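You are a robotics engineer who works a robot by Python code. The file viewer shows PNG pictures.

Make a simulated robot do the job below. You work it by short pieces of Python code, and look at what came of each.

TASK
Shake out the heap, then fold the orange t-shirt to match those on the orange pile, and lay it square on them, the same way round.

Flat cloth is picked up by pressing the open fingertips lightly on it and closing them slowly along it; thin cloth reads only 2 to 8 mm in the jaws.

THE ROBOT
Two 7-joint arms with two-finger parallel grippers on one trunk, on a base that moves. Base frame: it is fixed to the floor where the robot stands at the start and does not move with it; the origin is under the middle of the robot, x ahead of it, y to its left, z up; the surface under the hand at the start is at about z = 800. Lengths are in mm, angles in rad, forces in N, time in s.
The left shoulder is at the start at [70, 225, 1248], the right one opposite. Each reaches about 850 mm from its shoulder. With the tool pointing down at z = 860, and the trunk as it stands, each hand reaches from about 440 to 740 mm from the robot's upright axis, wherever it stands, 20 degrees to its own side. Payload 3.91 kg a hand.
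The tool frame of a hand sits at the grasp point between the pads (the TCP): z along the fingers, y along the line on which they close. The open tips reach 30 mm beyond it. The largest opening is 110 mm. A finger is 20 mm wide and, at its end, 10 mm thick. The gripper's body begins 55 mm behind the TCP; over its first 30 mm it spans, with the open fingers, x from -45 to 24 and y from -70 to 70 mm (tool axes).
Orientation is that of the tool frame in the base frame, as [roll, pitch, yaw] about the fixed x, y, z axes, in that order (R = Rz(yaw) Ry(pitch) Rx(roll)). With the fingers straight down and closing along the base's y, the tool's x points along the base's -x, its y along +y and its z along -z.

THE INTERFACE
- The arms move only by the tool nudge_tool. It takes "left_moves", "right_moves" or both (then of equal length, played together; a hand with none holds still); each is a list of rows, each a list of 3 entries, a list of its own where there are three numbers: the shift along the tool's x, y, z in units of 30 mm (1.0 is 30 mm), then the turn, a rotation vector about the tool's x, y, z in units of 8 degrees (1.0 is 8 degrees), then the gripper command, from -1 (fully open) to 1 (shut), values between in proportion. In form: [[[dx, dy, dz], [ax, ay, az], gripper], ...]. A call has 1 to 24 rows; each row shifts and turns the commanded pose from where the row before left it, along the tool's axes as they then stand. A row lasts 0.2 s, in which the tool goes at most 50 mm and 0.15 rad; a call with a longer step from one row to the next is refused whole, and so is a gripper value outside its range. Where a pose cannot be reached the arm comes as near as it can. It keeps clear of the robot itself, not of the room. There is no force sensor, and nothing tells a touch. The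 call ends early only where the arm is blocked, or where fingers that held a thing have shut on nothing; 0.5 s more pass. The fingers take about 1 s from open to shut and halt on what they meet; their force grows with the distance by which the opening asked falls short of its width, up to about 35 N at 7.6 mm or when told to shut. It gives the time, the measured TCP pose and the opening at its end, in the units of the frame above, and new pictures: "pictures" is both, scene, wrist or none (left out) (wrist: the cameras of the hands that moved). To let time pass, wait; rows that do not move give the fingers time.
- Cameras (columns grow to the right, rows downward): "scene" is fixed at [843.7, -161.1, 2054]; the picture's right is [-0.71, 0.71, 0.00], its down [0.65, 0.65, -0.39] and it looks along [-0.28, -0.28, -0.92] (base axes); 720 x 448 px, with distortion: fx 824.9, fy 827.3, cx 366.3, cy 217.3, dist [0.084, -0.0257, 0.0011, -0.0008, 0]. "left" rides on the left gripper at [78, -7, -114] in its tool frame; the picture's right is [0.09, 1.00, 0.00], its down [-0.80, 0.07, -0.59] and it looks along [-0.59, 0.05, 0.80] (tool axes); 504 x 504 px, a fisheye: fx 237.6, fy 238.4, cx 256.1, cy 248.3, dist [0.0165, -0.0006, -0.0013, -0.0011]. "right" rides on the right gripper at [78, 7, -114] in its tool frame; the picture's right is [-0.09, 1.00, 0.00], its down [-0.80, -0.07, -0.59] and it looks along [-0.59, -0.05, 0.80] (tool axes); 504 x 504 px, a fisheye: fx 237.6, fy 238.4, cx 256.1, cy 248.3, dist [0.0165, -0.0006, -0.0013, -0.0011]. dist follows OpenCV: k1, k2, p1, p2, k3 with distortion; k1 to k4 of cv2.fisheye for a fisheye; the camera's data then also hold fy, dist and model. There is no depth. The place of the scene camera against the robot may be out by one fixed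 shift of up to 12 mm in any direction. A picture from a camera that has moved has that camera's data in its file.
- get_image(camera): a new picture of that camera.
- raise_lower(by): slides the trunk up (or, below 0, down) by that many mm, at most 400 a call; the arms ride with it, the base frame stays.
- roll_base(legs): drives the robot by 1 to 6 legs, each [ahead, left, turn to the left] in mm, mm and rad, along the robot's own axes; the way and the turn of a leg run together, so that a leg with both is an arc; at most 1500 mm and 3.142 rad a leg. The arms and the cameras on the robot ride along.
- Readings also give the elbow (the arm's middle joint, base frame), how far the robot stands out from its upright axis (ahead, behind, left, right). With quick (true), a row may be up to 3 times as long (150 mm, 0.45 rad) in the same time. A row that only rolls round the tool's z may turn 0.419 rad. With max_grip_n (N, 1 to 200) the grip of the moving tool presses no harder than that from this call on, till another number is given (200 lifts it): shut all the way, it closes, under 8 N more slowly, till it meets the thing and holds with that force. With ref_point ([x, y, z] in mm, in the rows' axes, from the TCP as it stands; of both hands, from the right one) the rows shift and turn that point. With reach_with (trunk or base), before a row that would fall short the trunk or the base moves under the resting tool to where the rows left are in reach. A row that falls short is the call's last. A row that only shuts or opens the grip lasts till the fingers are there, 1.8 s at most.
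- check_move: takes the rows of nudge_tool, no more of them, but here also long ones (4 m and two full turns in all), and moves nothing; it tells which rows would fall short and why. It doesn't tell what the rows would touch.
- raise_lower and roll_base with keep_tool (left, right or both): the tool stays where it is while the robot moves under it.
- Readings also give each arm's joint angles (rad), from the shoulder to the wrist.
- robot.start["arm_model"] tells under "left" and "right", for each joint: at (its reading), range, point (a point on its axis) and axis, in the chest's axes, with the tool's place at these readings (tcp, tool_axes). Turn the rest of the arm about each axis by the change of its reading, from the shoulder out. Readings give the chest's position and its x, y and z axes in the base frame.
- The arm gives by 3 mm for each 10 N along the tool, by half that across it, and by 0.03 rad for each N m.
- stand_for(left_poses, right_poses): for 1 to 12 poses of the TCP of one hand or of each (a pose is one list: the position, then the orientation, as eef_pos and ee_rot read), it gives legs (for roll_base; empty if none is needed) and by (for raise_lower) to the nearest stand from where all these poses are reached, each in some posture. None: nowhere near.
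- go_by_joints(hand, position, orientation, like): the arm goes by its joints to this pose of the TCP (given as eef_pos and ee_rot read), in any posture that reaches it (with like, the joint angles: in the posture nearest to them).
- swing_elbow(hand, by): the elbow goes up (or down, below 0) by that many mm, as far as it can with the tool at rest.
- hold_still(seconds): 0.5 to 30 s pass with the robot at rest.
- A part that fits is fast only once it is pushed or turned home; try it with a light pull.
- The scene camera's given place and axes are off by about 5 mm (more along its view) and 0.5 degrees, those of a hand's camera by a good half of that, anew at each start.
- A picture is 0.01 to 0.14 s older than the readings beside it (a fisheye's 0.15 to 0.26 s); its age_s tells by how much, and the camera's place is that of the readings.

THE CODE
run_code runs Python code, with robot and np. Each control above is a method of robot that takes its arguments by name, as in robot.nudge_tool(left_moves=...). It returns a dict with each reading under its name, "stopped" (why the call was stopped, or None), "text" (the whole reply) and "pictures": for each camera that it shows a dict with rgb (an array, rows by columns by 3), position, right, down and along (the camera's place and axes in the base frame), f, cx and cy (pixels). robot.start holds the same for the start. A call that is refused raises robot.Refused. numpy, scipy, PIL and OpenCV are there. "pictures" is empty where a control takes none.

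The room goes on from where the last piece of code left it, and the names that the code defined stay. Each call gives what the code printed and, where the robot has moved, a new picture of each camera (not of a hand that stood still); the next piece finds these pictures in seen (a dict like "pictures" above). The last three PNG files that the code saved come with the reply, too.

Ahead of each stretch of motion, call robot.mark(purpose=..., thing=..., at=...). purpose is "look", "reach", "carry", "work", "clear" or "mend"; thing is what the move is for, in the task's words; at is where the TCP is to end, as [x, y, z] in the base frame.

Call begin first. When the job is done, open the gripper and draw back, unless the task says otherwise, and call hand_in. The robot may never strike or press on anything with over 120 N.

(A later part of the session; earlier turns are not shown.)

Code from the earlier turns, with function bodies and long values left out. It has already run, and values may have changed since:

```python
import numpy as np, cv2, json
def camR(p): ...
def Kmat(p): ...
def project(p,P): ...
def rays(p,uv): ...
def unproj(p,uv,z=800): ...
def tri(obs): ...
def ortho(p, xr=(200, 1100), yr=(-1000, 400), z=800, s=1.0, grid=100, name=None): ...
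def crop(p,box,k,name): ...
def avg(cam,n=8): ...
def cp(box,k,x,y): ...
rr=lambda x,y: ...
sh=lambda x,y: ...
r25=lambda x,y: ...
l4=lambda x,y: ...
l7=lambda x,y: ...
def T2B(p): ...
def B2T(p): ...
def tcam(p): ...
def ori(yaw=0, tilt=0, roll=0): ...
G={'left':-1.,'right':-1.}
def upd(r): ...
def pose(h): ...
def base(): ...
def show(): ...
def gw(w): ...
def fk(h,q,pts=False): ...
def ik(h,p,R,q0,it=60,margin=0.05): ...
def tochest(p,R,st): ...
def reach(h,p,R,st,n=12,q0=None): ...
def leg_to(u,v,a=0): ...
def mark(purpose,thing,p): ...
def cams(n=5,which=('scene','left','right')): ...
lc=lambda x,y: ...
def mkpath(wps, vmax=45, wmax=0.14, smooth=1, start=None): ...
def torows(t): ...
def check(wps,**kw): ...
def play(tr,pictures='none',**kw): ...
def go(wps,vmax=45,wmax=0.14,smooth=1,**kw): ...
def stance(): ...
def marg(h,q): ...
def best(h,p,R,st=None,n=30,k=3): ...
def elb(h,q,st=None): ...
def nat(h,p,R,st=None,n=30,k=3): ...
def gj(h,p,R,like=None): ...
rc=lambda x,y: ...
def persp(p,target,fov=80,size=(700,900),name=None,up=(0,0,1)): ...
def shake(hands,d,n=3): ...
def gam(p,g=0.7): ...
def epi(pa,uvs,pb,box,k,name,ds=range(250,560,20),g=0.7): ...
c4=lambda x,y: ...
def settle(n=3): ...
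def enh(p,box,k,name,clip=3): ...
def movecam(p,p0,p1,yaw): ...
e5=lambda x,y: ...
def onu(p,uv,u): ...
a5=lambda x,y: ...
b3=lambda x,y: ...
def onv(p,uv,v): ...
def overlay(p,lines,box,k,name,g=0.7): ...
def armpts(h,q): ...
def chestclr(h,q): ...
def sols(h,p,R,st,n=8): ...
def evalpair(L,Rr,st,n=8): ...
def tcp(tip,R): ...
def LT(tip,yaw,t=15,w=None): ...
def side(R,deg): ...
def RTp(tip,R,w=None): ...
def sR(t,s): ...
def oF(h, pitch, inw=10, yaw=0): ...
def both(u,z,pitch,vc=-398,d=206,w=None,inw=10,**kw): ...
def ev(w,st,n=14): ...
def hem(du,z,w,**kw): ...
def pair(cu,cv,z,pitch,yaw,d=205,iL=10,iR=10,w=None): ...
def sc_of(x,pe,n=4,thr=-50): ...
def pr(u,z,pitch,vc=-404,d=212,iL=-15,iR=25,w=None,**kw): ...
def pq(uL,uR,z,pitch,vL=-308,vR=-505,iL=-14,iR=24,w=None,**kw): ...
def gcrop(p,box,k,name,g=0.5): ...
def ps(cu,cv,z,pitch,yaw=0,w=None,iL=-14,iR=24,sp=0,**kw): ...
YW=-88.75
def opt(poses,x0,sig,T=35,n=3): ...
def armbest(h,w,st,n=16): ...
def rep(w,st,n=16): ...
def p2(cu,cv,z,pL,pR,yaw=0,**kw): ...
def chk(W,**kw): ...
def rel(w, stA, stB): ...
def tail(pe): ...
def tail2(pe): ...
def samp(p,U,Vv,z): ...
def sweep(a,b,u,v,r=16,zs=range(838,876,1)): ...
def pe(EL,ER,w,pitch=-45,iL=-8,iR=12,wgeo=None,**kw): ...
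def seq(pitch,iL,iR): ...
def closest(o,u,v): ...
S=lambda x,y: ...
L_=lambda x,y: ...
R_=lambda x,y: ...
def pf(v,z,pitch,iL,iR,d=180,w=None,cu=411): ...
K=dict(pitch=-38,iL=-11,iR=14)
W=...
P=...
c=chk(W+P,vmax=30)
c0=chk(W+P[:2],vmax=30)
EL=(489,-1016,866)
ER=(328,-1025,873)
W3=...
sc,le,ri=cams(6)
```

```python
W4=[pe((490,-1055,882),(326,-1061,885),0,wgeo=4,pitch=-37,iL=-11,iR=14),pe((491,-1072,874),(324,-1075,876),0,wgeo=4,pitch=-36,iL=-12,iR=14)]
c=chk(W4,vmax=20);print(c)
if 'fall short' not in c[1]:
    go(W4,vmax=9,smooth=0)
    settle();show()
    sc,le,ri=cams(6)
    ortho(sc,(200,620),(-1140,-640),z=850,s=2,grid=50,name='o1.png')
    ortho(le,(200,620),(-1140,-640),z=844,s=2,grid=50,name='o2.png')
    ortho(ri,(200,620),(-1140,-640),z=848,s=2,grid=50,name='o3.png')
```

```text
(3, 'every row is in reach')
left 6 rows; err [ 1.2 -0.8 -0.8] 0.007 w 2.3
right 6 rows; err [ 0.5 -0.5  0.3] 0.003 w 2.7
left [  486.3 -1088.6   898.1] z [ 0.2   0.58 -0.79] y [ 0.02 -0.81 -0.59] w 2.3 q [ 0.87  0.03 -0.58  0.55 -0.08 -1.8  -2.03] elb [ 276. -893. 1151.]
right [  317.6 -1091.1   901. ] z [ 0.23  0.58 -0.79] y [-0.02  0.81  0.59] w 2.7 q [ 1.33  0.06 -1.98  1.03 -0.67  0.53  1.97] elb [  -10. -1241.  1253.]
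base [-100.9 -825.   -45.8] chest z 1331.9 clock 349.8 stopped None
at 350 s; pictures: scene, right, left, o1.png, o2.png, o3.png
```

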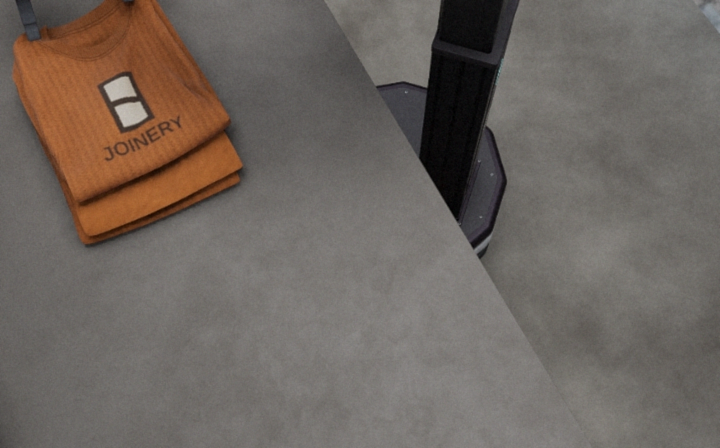

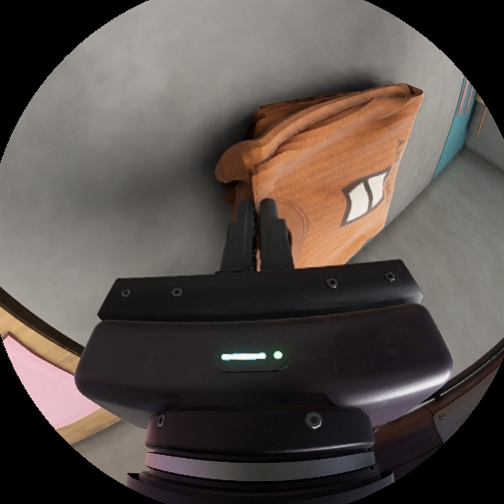

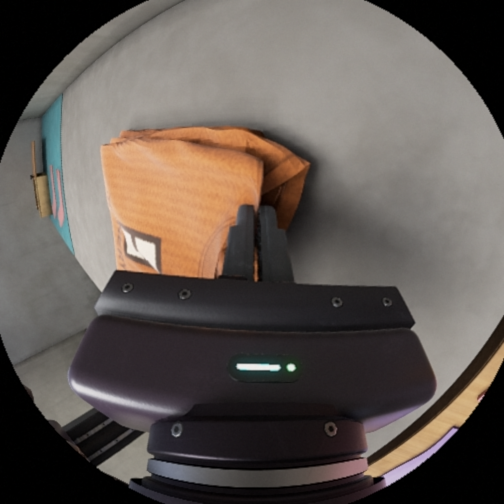

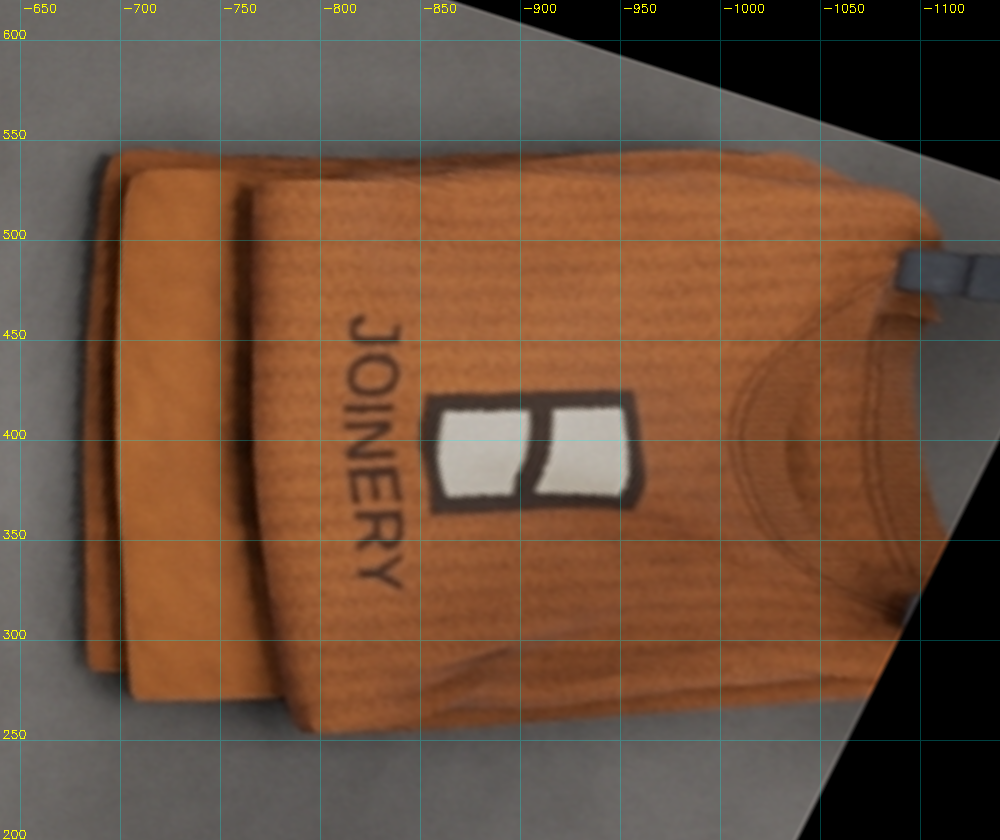

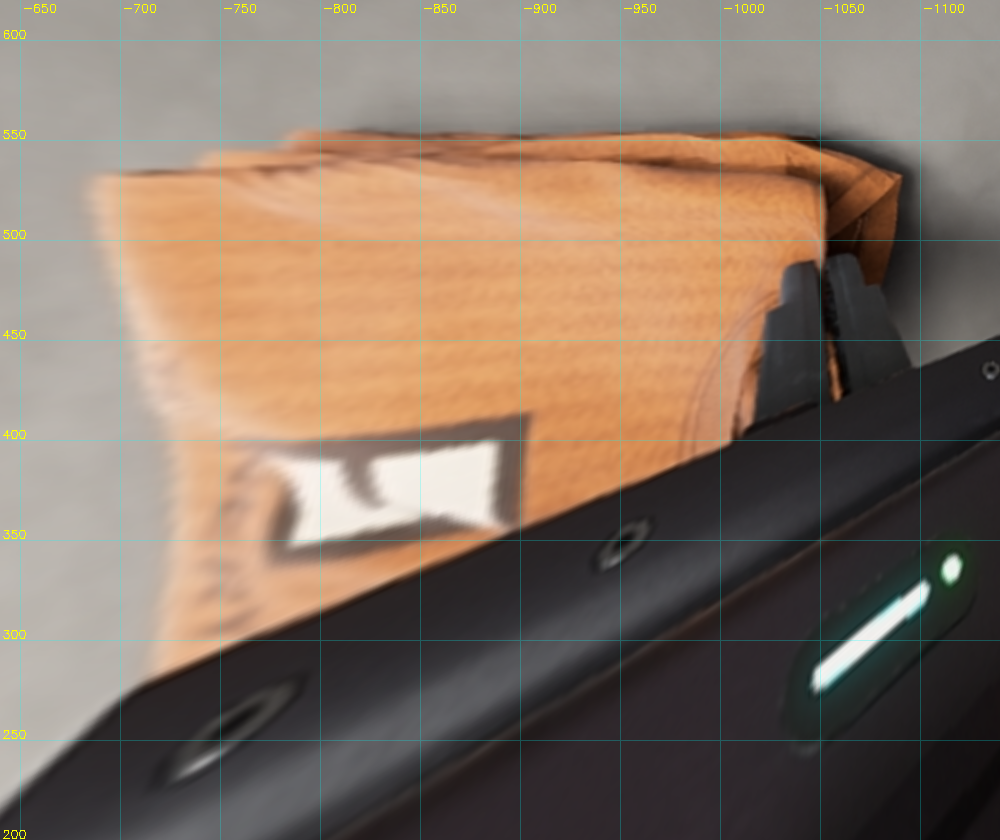

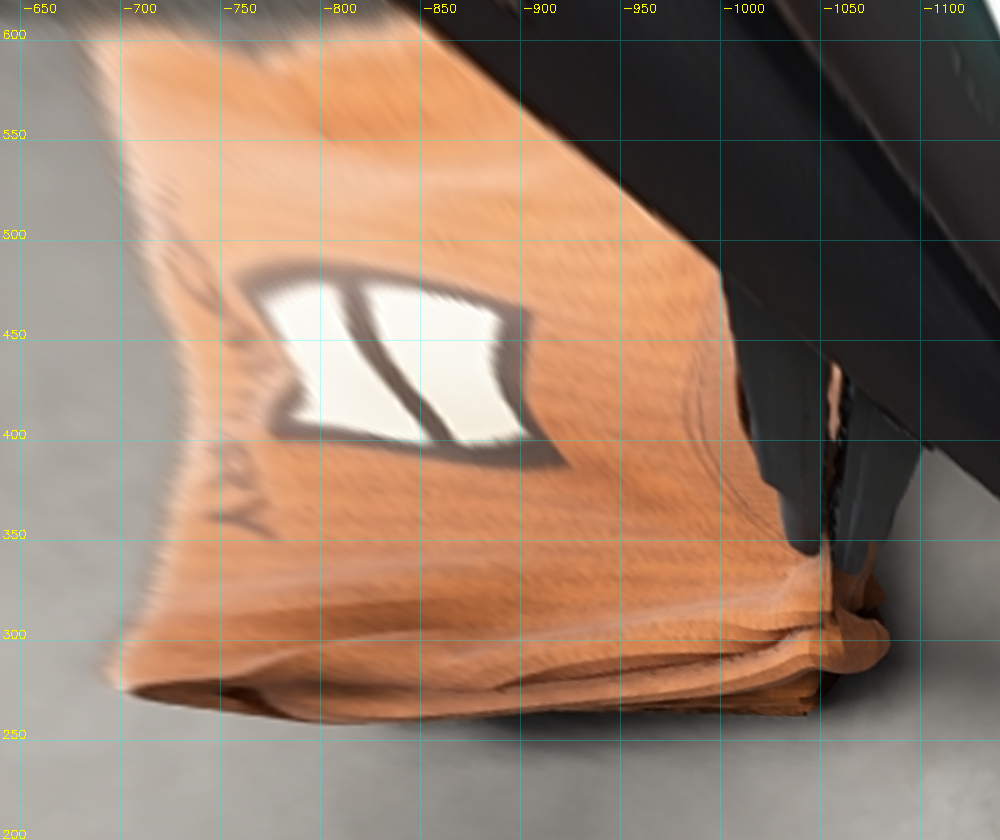

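```python
K=dict(pitch=-36,iL=-12,iR=14)
X=[pe((491,-1072,873),(324,-1075,875),26,wgeo=4,**K,n=2),pe((491,-1073,873),(324,-1076,875),26,wgeo=4,**K,n=1),pe((490,-1096,889),(322,-1101,891),28,wgeo=4,pitch=-28,iL=-13,iR=16,n=3),
   pe((485,-1090,950),(315,-1096,950),34,wgeo=4,pitch=-20,iL=-13,iR=20,n=3)]
c=chk(X,vmax=25);print(c)
if 'fall short' not in c[1]:
    mark('clear','folded orange t-shirt',X[-1]['left'][0])
    go(X,vmax=25,smooth=1)
    settle();show()
    sc,le,ri=cams(6)
    ortho(sc,(200,620),(-1140,-640),z=850,s=2,grid=50,name='o1.png')
    ortho(le,(200,620),(-1140,-640),z=850,s=2,grid=50,name='o2.png')
    ortho(ri,(200,620),(-1140,-640),z=850,s=2,grid=50,name='o3.png')
```

```text
(9, 'every row is in reach')
left 9 rows; err [-0.8  0.4 -0.2] 0.004 w 32.3
right 9 rows; err [-1.  -0.  -0.1] 0.001 w 34.6
left [  477.7 -1097.9   978. ] z [ 0.22  0.34 -0.92] y [ 0.02 -0.94 -0.34] w 32.3 q [ 0.66  0.13 -0.38  1.18 -0.12 -1.95 -2.05] elb [ 271. -839. 1108.]
right [  304.  -1104.    977.1] z [ 0.34  0.33 -0.88] y [-0.02  0.94  0.34] w 34.6 q [ 1.54  0.22 -1.93  1.49 -0.74  0.14  2.11] elb [  -41. -1280.  1316.]
base [-100.9 -825.   -45.8] chest z 1331.9 clock 353.3 stopped None
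at 353 s; pictures: scene, right, left, o1.png, o2.png, o3.png
```

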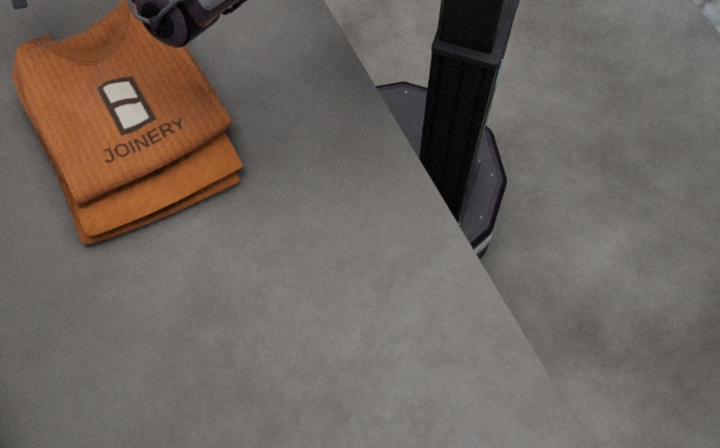

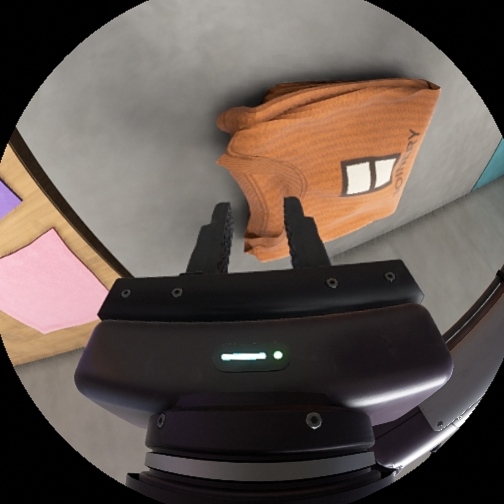

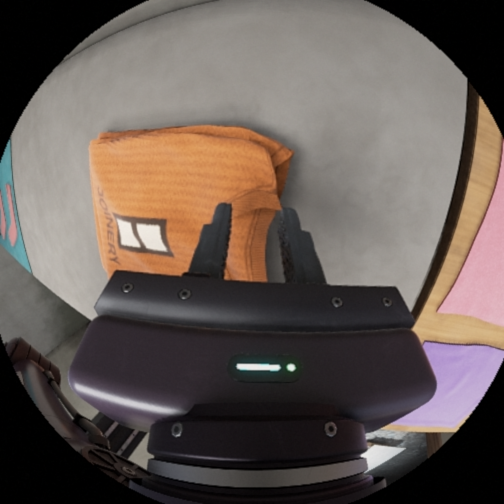

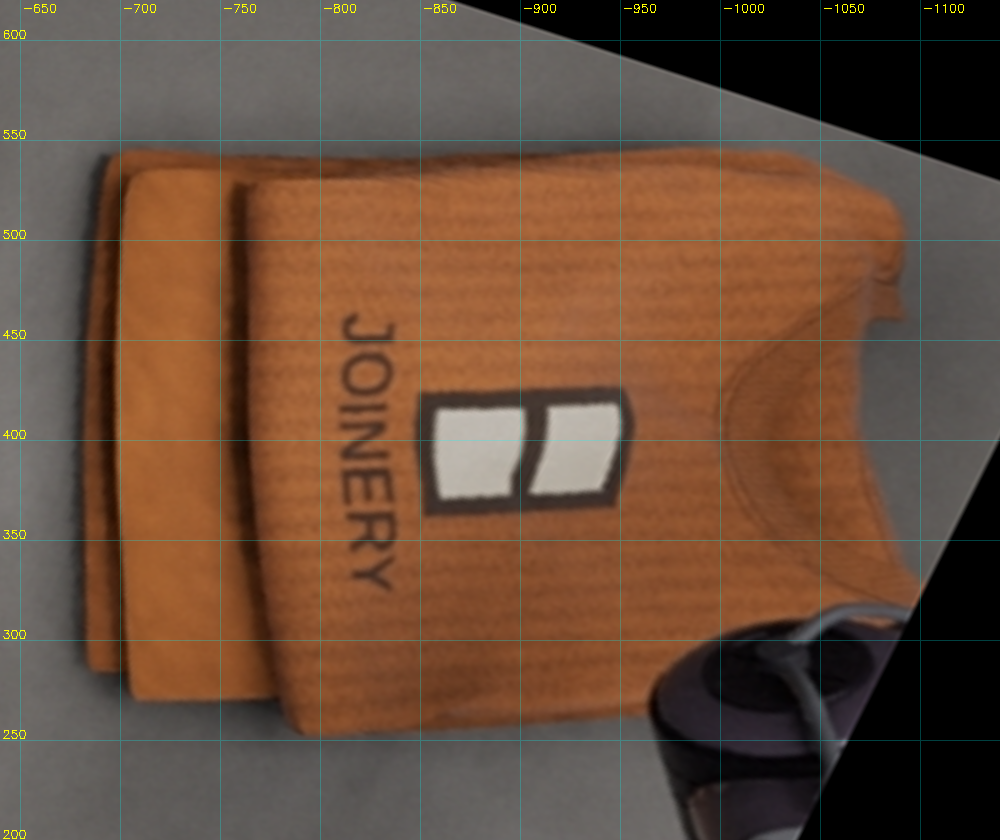

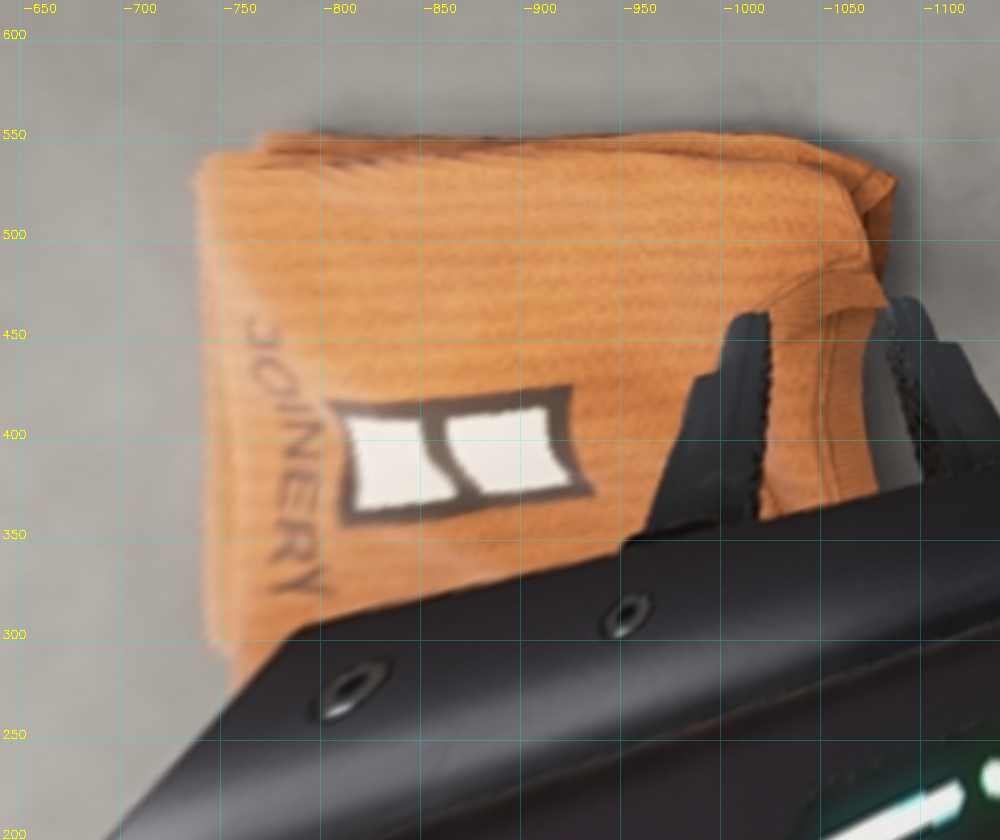

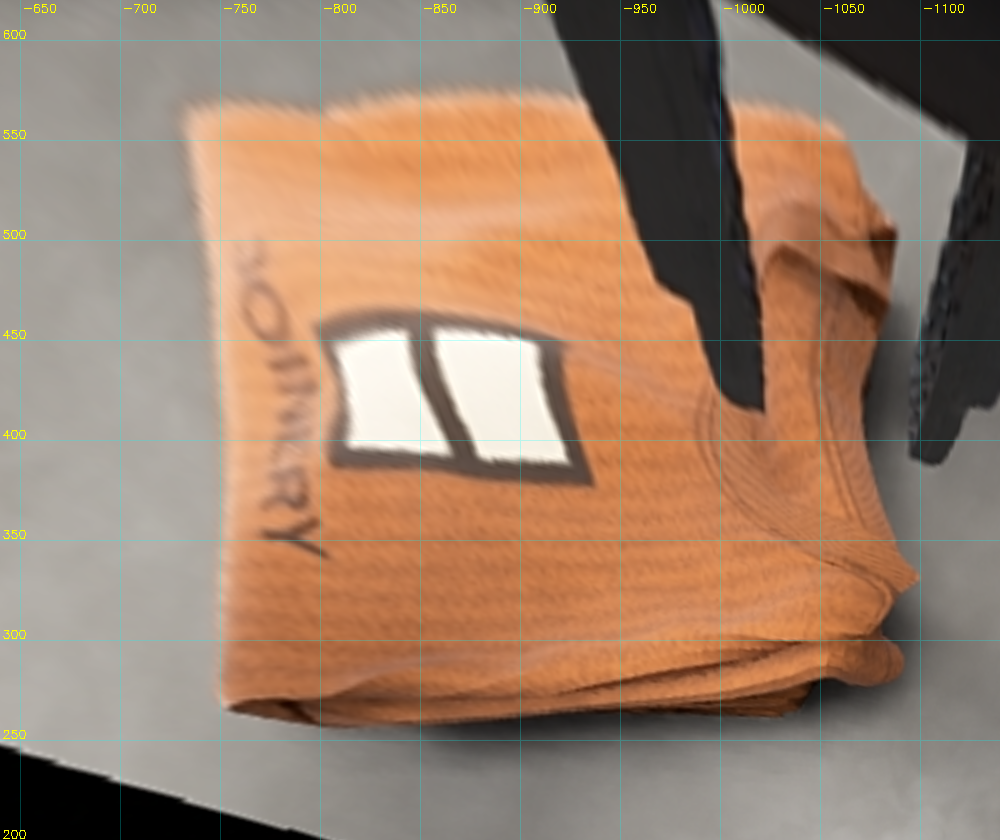

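```python
st=stance()
def pg(v,z,pitch,iL=-12,iR=28,w=None,uL=492,uR=312,dv=-8,**kw):
    o={'left':RTp(np.array([uL,v,z]),oF('left',pitch,iL,YW),w),'right':RTp(np.array([uR,v+dv,z]),oF('right',pitch,iR,YW),w)};o.update(kw);return o
for S_ in ((-110,-290,-46,1240),(-110,-330,-46,1240),(-100,-260,-50,1240),(-100,-300,-46,1332),(-100,-260,-46,1280),(-130,-330,-40,1220)):
    Wt=[pg(-660,900,25),pg(-715,865,68),pg(-775,855,70),pg(-730,860,70),pg(-690,870,68),pg(-640,950,50)]
    print(S_,chk([rel(w,st,S_) for w in Wt],vmax=60))
```

```text
(-110, -290, -46, 1240) (14, 'every row is in reach')
(-110, -330, -46, 1240) (14, 'every row is in reach')
(-100, -260, -50, 1240) (14, 'every row is in reach')
(-100, -300, -46, 1332) (14, 'every row is in reach')
(-100, -260, -46, 1280) (14, 'every row is in reach')
(-130, -330, -40, 1220) (15, 'every row is in reach')
at 353 s; pictures: scene
```

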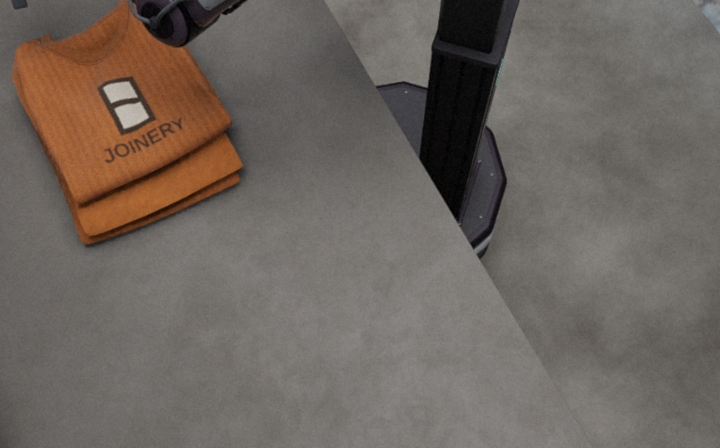

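```python
for S_ in ((-100,-400,-46,1332),(-100,-360,-46,1332),(-100,-320,-46,1332)):
    Wt=[pg(-670,915,25),pg(-715,865,70),pg(-780,855,72),pg(-730,860,72),pg(-690,870,68),pg(-640,950,50)]
    print(S_,chk([rel(w,st,S_) for w in Wt],vmax=60))
mark('mend','fold end of the orange t-shirt',pg(-720,866,70)['left'][0])
r=upd(robot.roll_base(legs=[leg_to(-101,-335,-46)]));print(r['stopped']);show()
W=[pg(-660,920,25,w=44),pg(-712,868,70,w=50)]
c=chk(W+[pg(-780,855,72),pg(-730,860,72),pg(-690,870,68),pg(-640,950,50)],vmax=60);print(c)
if 'fall short' not in c[1] and not r['stopped']:
    go(W,vmax=30,wmax=0.14)
    settle();show()
    sc,le,ri=cams(8)
    persp(ri,(330,-765,848),fov=55,size=(900,700),name='c.png');persp(le,(480,-760,848),fov=55,size=(900,700),name='b.png')
    ortho(sc,(200,620),(-1140,-640),z=850,s=2,grid=50,name='o1.png')
```

```text
(-100, -400, -46, 1332) (14, 'every row is in reach')
(-100, -360, -46, 1332) (14, 'every row is in reach')
(-100, -320, -46, 1332) (14, 'every row is in reach')
None
left [ 477.8 -609.4  978.3] z [ 0.22  0.34 -0.92] y [ 0.01 -0.94 -0.34] w 32.3 q [ 0.66  0.13 -0.38  1.18 -0.12 -1.95 -2.05] elb [ 272. -351. 1108.]
right [ 303.9 -615.1  977.4] z [ 0.34  0.33 -0.88] y [-0.02  0.94  0.34] w 34.6 q [ 1.54  0.22 -1.93  1.49 -0.74  0.14  2.11] elb [ -42. -790. 1316.]
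base [ -98.2 -335.4  -45.7] chest z 1331.9 clock 356.8 stopped None
(14, 'every row is in reach')
left 12 rows; err [-0.4  1.  -0.1] 0.005 w 49.4
right 12 rows; err [ 0.2  0.4 -0.1] 0.003 w 49.8
left [ 484.8 -683.6  877.9] z [ 0.23 -0.91 -0.34] y [ 0.01 -0.34  0.94] w 49.4 q [ 0.33 -0.13  0.55  1.01 -0.81 -0.35 -2.1 ] elb [ 168. -330. 1055.]
right [ 297.6 -695.   877. ] z [ 0.49 -0.82 -0.3 ] y [-0.01  0.34 -0.94] w 49.8 q [ 1.1  -0.29 -2.27  0.96 -1.05 -1.35  1.93] elb [  30. -651. 1193.]
base [ -98.2 -335.4  -45.7] chest z 1332.9 clock 360.8 stopped None
at 361 s; pictures: scene, right, left, c.png, b.png, o1.png
```

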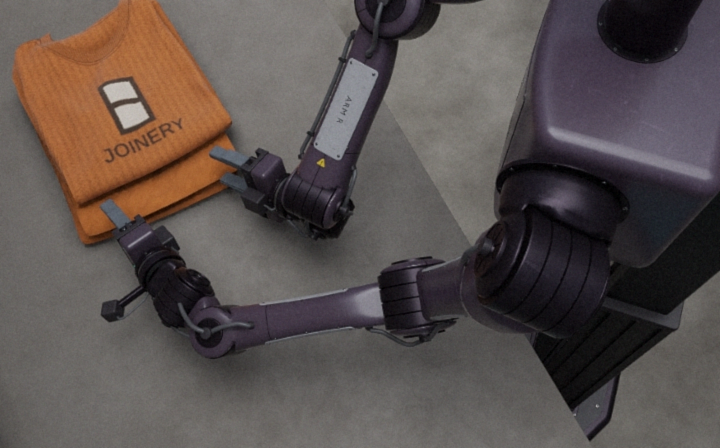

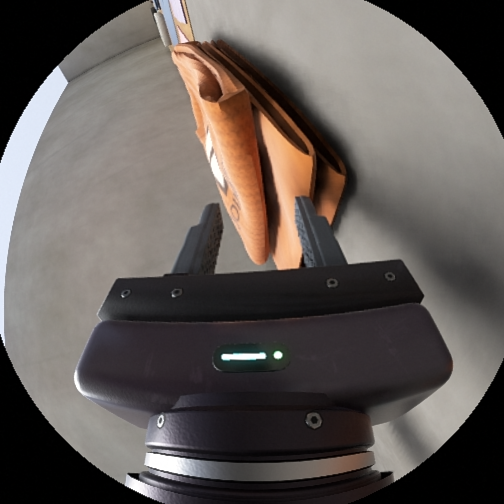

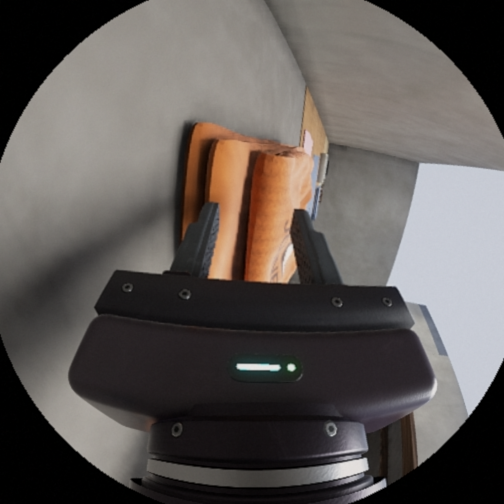

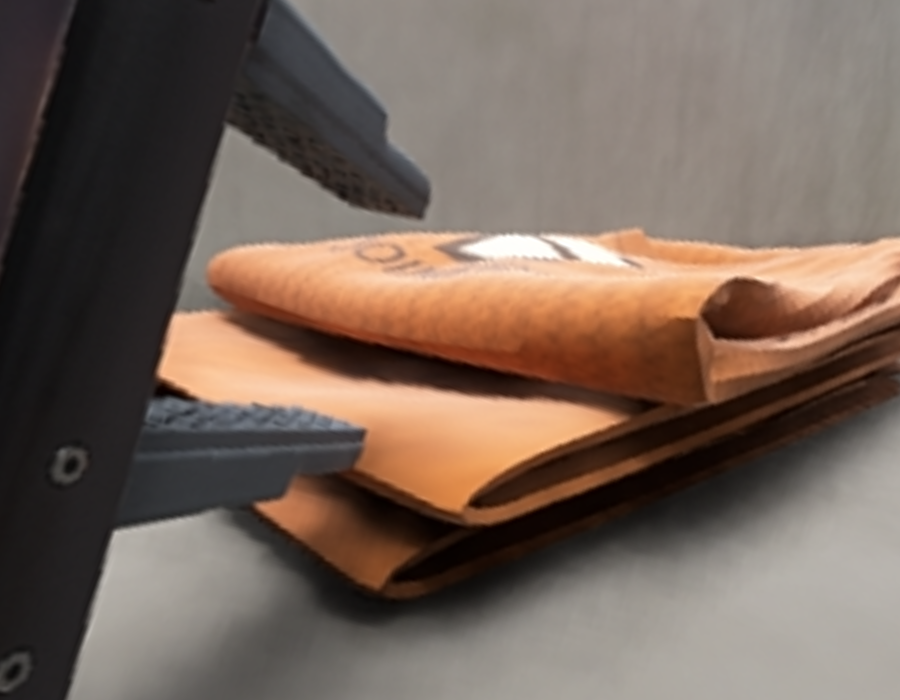

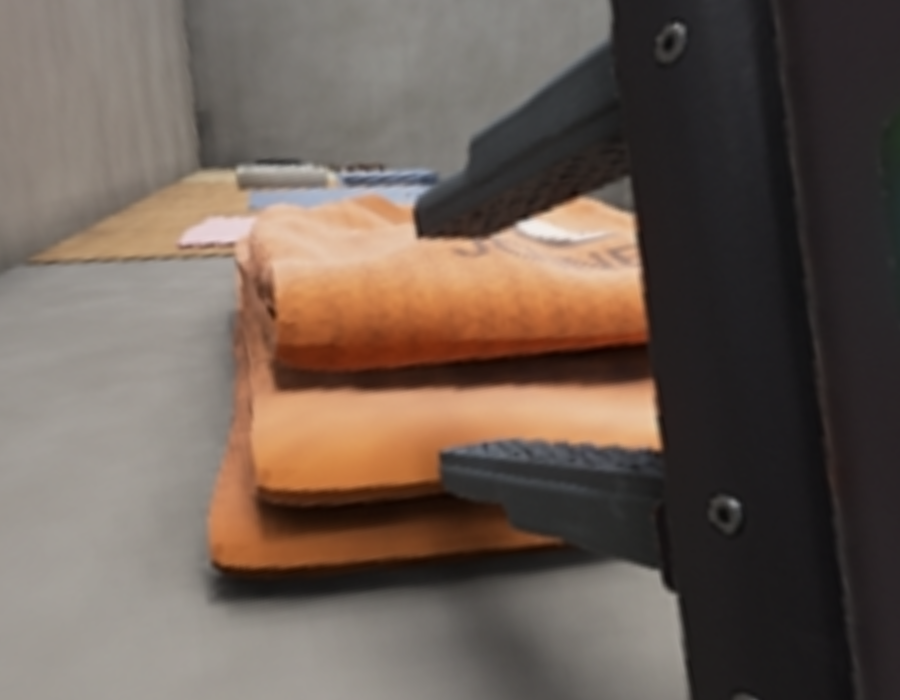

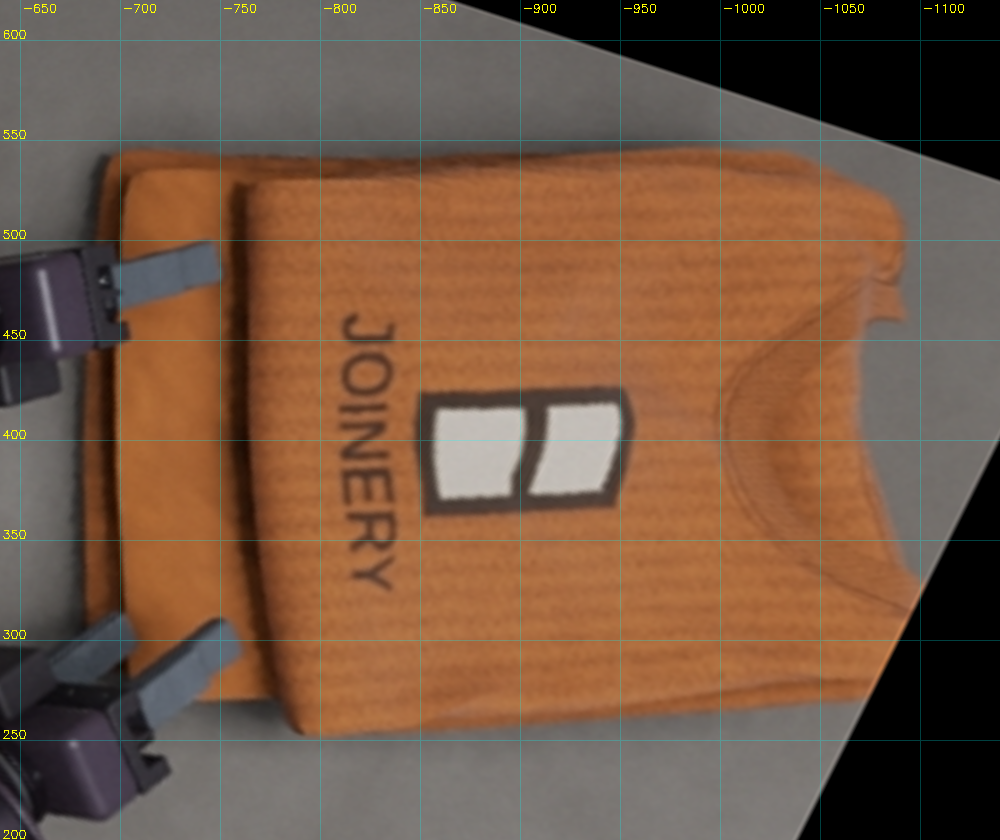

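```python
def pray(p,target,fov,size,x,y):
    o=np.array(p['position'],float);f=np.array(target,float)-o;f/=np.linalg.norm(f);r_=np.cross(f,[0,0,1]);r_/=np.linalg.norm(r_);d=np.cross(f,r_)
    F=size[0]/2/np.tan(np.radians(fov/2));v=f+r_*(x-size[0]/2)/F+d*(y-size[1]/2)/F
    return o,v/np.linalg.norm(v)
def at(o,d,ax,val): return (o+d*(val-o[ax])/d[ax]).round(1)
print(le['position'],ri['position'])
for nm,(x,y) in dict(nose_top=(740,280),nose_tip=(703,318),nose_bot=(712,400),pile_tip=(468,508),pile_top1=(550,455),pile_top2=(650,408),low_tip=(388,585),finger=(365,432)).items():
    o,d=pray(ri,(330,-765,848),55,(900,700),x,y);print('R',nm,[at(o,d,0,u) for u in((262,270) if 'nose' in nm else (277,290))])
for nm,(x,y) in dict(nose_top=(280,268),nose_mid=(277,320),nose_bot=(280,365),pile_tip=(258,490),nose_bot2=(450,362),nose_top2=(450,275),shadow=(450,388),finger=(443,455)).items():
    o,d=pray(le,(480,-760,848),55,(900,700),x,y);print('L',nm,[at(o,d,1,v) for v in((-758,-770,-785) if 'nose' in nm or 'shad' in nm else (-704,-714))])
```

```text
[ 535.19 -559.46  914.1 ] [ 174.43 -635.2   891.5 ]
R nose_top [array([ 262. , -778. ,  870.6]), array([ 270. , -791. ,  868.7])]
R nose_tip [array([ 262. , -766.9,  864.8]), array([ 270. , -778.9,  862.3])]
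R nose_bot [array([ 262. , -771.4,  848.9]), array([ 270. , -783.9,  845. ])]
R pile_tip [array([ 277. , -724.7,  835.2]), array([ 290. , -736.1,  828.1])]
R pile_top1 [array([ 277. , -744.3,  840.2]), array([ 290. , -758.1,  833.7])]
R pile_top2 [array([ 277. , -773. ,  843.7]), array([ 290. , -790.5,  837.7])]
R low_tip [array([ 277. , -708.1,  826.7]), array([ 290. , -717.3,  818.5])]
R finger [array([ 277. , -704.3,  852.6]), array([ 290. , -713.1,  847.7])]
L nose_top [array([ 521.1, -758. ,  871.9]), array([ 520.2, -770. ,  869.3]), array([ 519.2, -785. ,  866.1])]
L nose_mid [array([ 522.5, -758. ,  859.6]), array([ 521.7, -770. ,  856.3]), array([ 520.8, -785. ,  852.1])]
L nose_bot [array([ 522.5, -758. ,  848.5]), array([ 521.7, -770. ,  844.5]), array([ 520.7, -785. ,  839.5])]
L pile_tip [array([ 531.2, -704. ,  843.1]), array([ 530.9, -714. ,  838.2])]
L nose_bot2 [array([ 480.6, -758. ,  845.5]), array([ 477.2, -770. ,  841.4]), array([ 473.1, -785. ,  836.2])]
L nose_top2 [array([ 480.6, -758. ,  867.8]), array([ 477.2, -770. ,  865. ]), array([ 473.1, -785. ,  861.5])]
L shadow [array([ 480.6, -758. ,  838.6]), array([ 477.2, -770. ,  834. ]), array([ 473.1, -785. ,  828.3])]
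L finger [array([ 496.8, -704. ,  845.8]), array([ 494.1, -714. ,  841. ])]
at 361 s; pictures: none, as the robot has not moved
```

```python
PR=persp(ri,(330,-765,848),fov=55,size=(900,700));PL=persp(le,(480,-760,848),fov=55,size=(900,700))
def at(P,xy,ax,val):
    d=rays(P,xy)[0];o=P['position'];return (o+d*(val-o[ax])/d[ax]).round(1)
for nm,xy in dict(nose_top=(740,280),nose_tip=(703,318),nose_bot=(712,400),pile_tip=(468,508),pile_top1=(550,455),pile_top2=(650,408),low_tip=(388,585),finger=(365,432)).items():
    print('R',nm,[at(PR,xy,0,u) for u in((258,264) if 'nose' in nm else (277,285,296))])
for nm,xy in dict(nose_top=(280,268),nose_mid=(277,320),nose_bot=(280,365),pile_tip=(258,490),nose_bot2=(450,362),nose_top2=(450,275),shadow=(450,388),finger=(443,455)).items():
    print('L',nm,[at(PL,xy,1,v) for v in((-758,-770,-785) if 'nose' in nm or 'shad' in nm else (-704,-714))])
for h in('left','right'):
    p,R=pose(h);n=R[:,1]*np.sign(R[2,1]);E=p+30*R[:,2]-n*25
    print(h,'lead',E.round(1),'corners',[(E+s*10*R[:,0]-10*n*k).round(1) for s in(1,-1) for k in(0,1)])
```

```text
R nose_top [array([ 258. , -800.5,  873.1]), array([ 264. , -812.4,  871.8])]
R nose_tip [array([ 258. , -784.1,  865.1]), array([ 264. , -794.8,  863.2])]
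R nose_bot [array([ 258. , -791.6,  843.2]), array([ 264. , -802.9,  839.7])]
R pile_tip [array([ 277. , -725.9,  826.7]), array([ 285. , -733. ,  821.6]), array([ 296. , -742.7,  814.7])]
R pile_top1 [array([ 277. , -752.3,  832.5]), array([ 285. , -761.4,  827.9]), array([ 296. , -774. ,  821.6])]
R pile_top2 [array([ 277. , -793.5,  836.2]), array([ 285. , -805.9,  831.9]), array([ 296. , -822.8,  826. ])]
R low_tip [array([ 277. , -704.4,  816.4]), array([ 285. , -709.8,  810.5]), array([ 296. , -717.3,  802.5])]
R finger [array([ 277. , -700. ,  849.9]), array([ 285. , -705. ,  846.7]), array([ 296. , -712. ,  842.2])]
L nose_top [array([ 531.5, -758. ,  877.8]), array([ 531.3, -770. ,  875.6]), array([ 531. , -785. ,  872.9])]
L nose_mid [array([ 533.5, -758. ,  862.4]), array([ 533.4, -770. ,  859.3]), array([ 533.3, -785. ,  855.4])]
L nose_bot [array([ 533.7, -758. ,  848.4]), array([ 533.6, -770. ,  844.4]), array([ 533.5, -785. ,  839.5])]
L pile_tip [array([ 541.3, -704. ,  836.5]), array([ 541.7, -714. ,  831.1])]
L nose_bot2 [array([ 480.6, -758. ,  844.6]), array([ 477.2, -770. ,  840.4]), array([ 473.1, -785. ,  835.1])]
L nose_top2 [array([ 480.6, -758. ,  873.1]), array([ 477.2, -770. ,  870.6]), array([ 473.1, -785. ,  867.5])]
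L shadow [array([ 480.6, -758. ,  835.6]), array([ 477.2, -770. ,  830.9]), array([ 473.1, -785. ,  824.9])]
L finger [array([ 497.2, -704. ,  839.6]), array([ 494.6, -714. ,  834.4])]
left lead [ 491.4 -702.4  844.3] corners [array([ 501.1, -700.2,  845. ]), array([ 501. , -696.8,  835.6]), array([ 481.7, -704.6,  843.6]), array([ 481.5, -701.2,  834.2])]
right lead [ 312.1 -711.   844.5] corners [array([ 303.4, -715.6,  842.8]), array([ 303.3, -712.2,  833.4]), array([ 320.8, -706.4,  846.1]), array([ 320.8, -702.9,  836.7])]
at 361 s; pictures: none, as the robot has not moved
```

```python
def pn(EL,ER,w,pitch=70,iL=-12,iR=26,wgeo=None,**kw):
    o={}
    for h,E,i in(('left',EL,iL),('right',ER,iR)):
        R=oF(h,pitch,i,YW);n=R[:,1]*np.sign(R[2,1])
        o[h]=RTp(np.array(E,float)+n*(w if wgeo is None else wgeo)/2,R,w)
    o.update(kw);return o
W=[pn((490,-745,848.5),(308,-757,849.5),46),pn((494,-779,848.5),(316,-790,849.5),46,n=4)]
c=chk(W+[pn((505,-737,855),(327,-740,855),0,wgeo=8)],vmax=30);print(c)
if 'fall short' not in c[1]:
    mark('mend','fold end of the orange t-shirt',W[-1]['left'][0])
    go(W,vmax=18,smooth=0)
    settle();show()
    sc,le,ri=cams(6)
    persp(ri,(316,-785,856),fov=50,size=(900,700),name='c.png');persp(le,(494,-775,856),fov=50,size=(900,700),name='b.png')
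    ortho(sc,(200,620),(-1140,-640),z=850,s=2,grid=50,name='o1.png')
```

```text
(8, 'every row is in reach')
left 7 rows; err [-0.4 -0.   0.8] 0.008 w 46.0
right 7 rows; err [-0.  -0.   1.3] 0.003 w 45.6
left [ 486.9 -759.5  880.9] z [ 0.22 -0.92 -0.33] y [ 0.   -0.34  0.94] w 46.0 q [ 0.51 -0.13  0.47  0.74 -0.66 -0.27 -2.19] elb [ 203. -367. 1080.]
right [ 302.4 -772.8  881.6] z [ 0.46 -0.83 -0.31] y [-0.01  0.34 -0.94] w 45.6 q [ 1.19 -0.15 -2.3   1.   -0.81 -1.26  1.71] elb [  17. -694. 1211.]
base [ -98.2 -335.4  -45.7] chest z 1331.0 clock 362.6 stopped None
at 363 s; pictures: scene, right, left, c.png, b.png, o1.png
```

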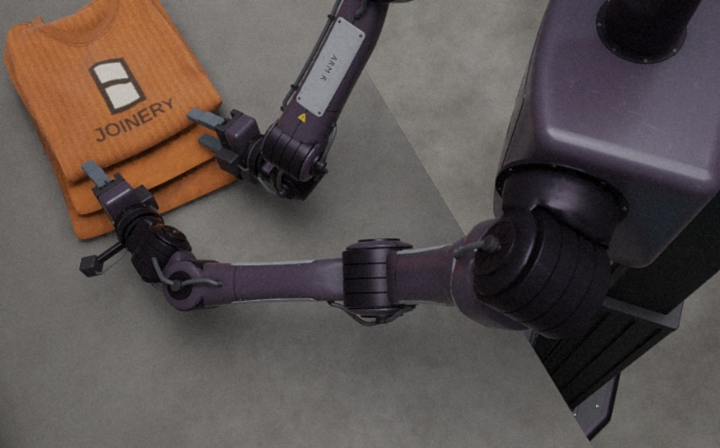

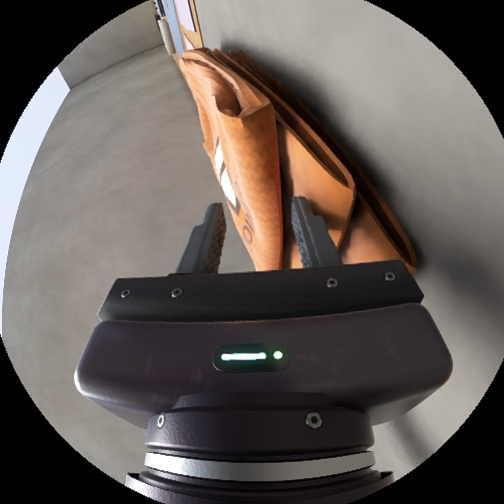

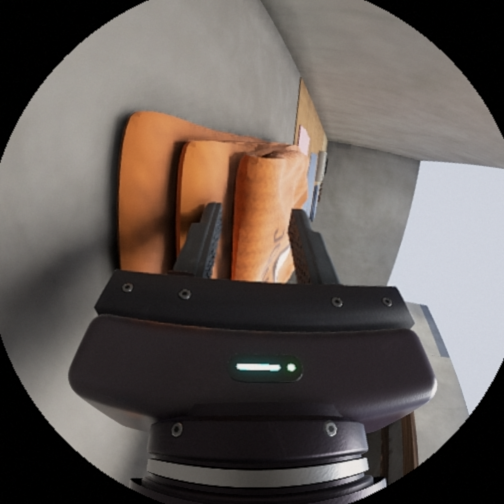

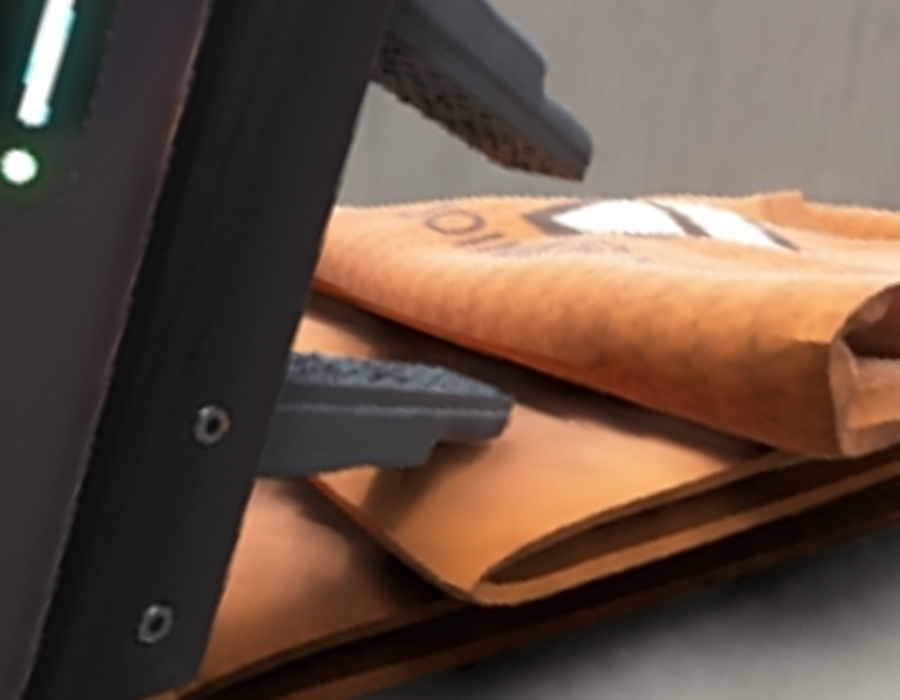

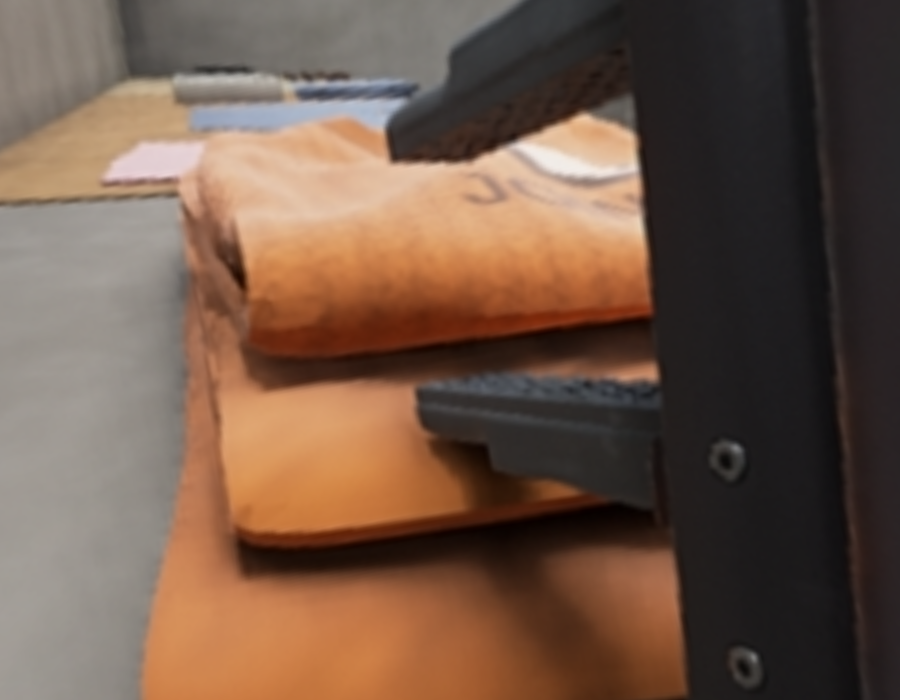

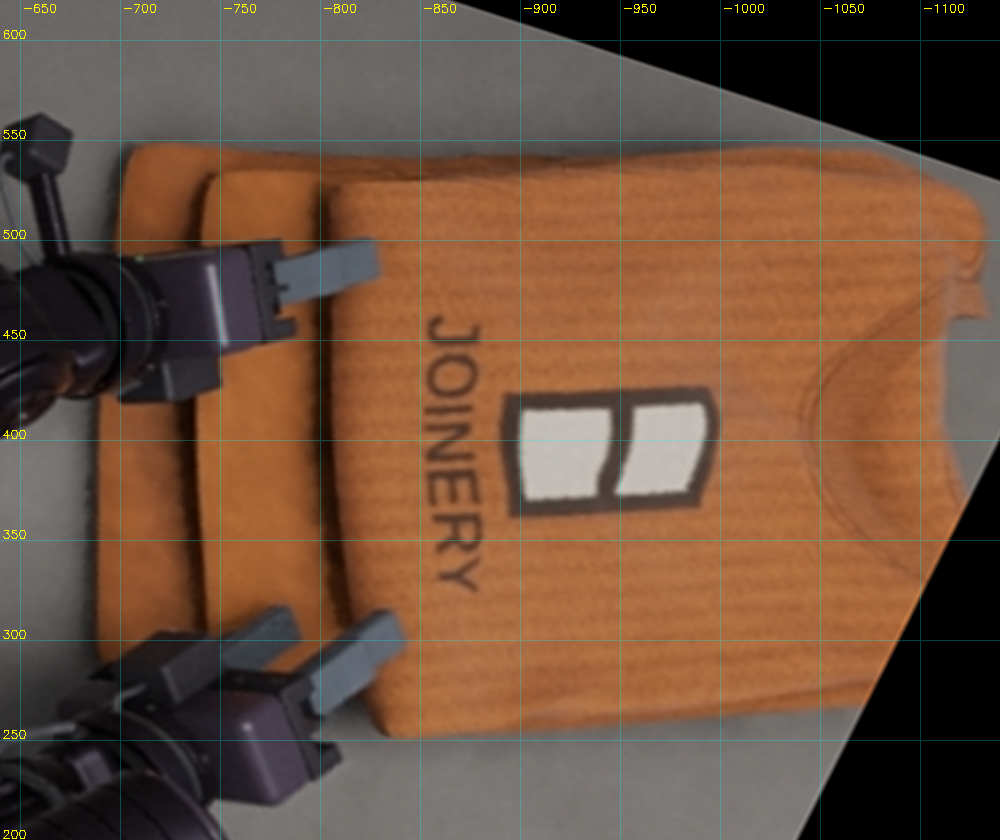

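```python
for h in('left','right'):
    p,R=pose(h);n=R[:,1]*np.sign(R[2,1]);E=p+30*R[:,2]-n*23
    print(h,'lead',E.round(1),'tip low',[(E+s*10*R[:,0]-10*n).round(1) for s in(1,-1)],'body',[(p-55*R[:,2]-70*n+x*R[:,0]).round() for x in(24,-45)])
start={h:(W[-1][h][0],W[-1][h][1],G[h]) for h in('left','right')}
W5=[pn((494,-763,848),(316,-774,849),46,n=3)]
mark('mend','top shirt of the orange pile',W5[-1]['left'][0])
play(mkpath(W5,vmax=8,smooth=0,start=start))
settle();show()
sc,le,ri=cams(6)
persp(ri,(316,-770,850),fov=55,size=(900,700),name='c.png');persp(le,(494,-760,850),fov=55,size=(900,700),name='b.png')
ortho(sc,(200,620),(-1140,-640),z=850,s=2,grid=50,name='o1.png')
```

```text
left lead [ 493.5 -779.2  849.3] tip low [array([ 503.2, -773.7,  840.6]), array([ 483.7, -777.9,  839.2])] body [array([ 498., -680.,  835.]), array([ 431., -695.,  830.])]
right lead [ 316.  -790.   850.8] tip low [array([ 307.1, -791. ,  839.9]), array([ 324.8, -782.3,  842.9])] body [array([ 255., -714.,  829.]), array([ 317., -684.,  839.])]
left 3 rows; err [-0.9 -0.6  0.7] 0.008 w 46.0
right 3 rows; err [ 0.2 -0.   1. ] 0.003 w 45.6
left [ 486.5 -744.1  880.3] z [ 0.22 -0.92 -0.33] y [ 0.01 -0.34  0.94] w 46.0 q [ 0.47 -0.12  0.47  0.8  -0.69 -0.28 -2.16] elb [ 195. -359. 1073.]
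right [ 302.7 -756.8  880.8] z [ 0.46 -0.83 -0.31] y [-0.01  0.34 -0.94] w 45.6 q [ 1.17 -0.17 -2.27  1.   -0.82 -1.3   1.71] elb [  18. -688. 1205.]
base [ -98.2 -335.4  -45.7] chest z 1331.1 clock 363.8 stopped None
at 364 s; pictures: scene, right, left, c.png, b.png, o1.png
```

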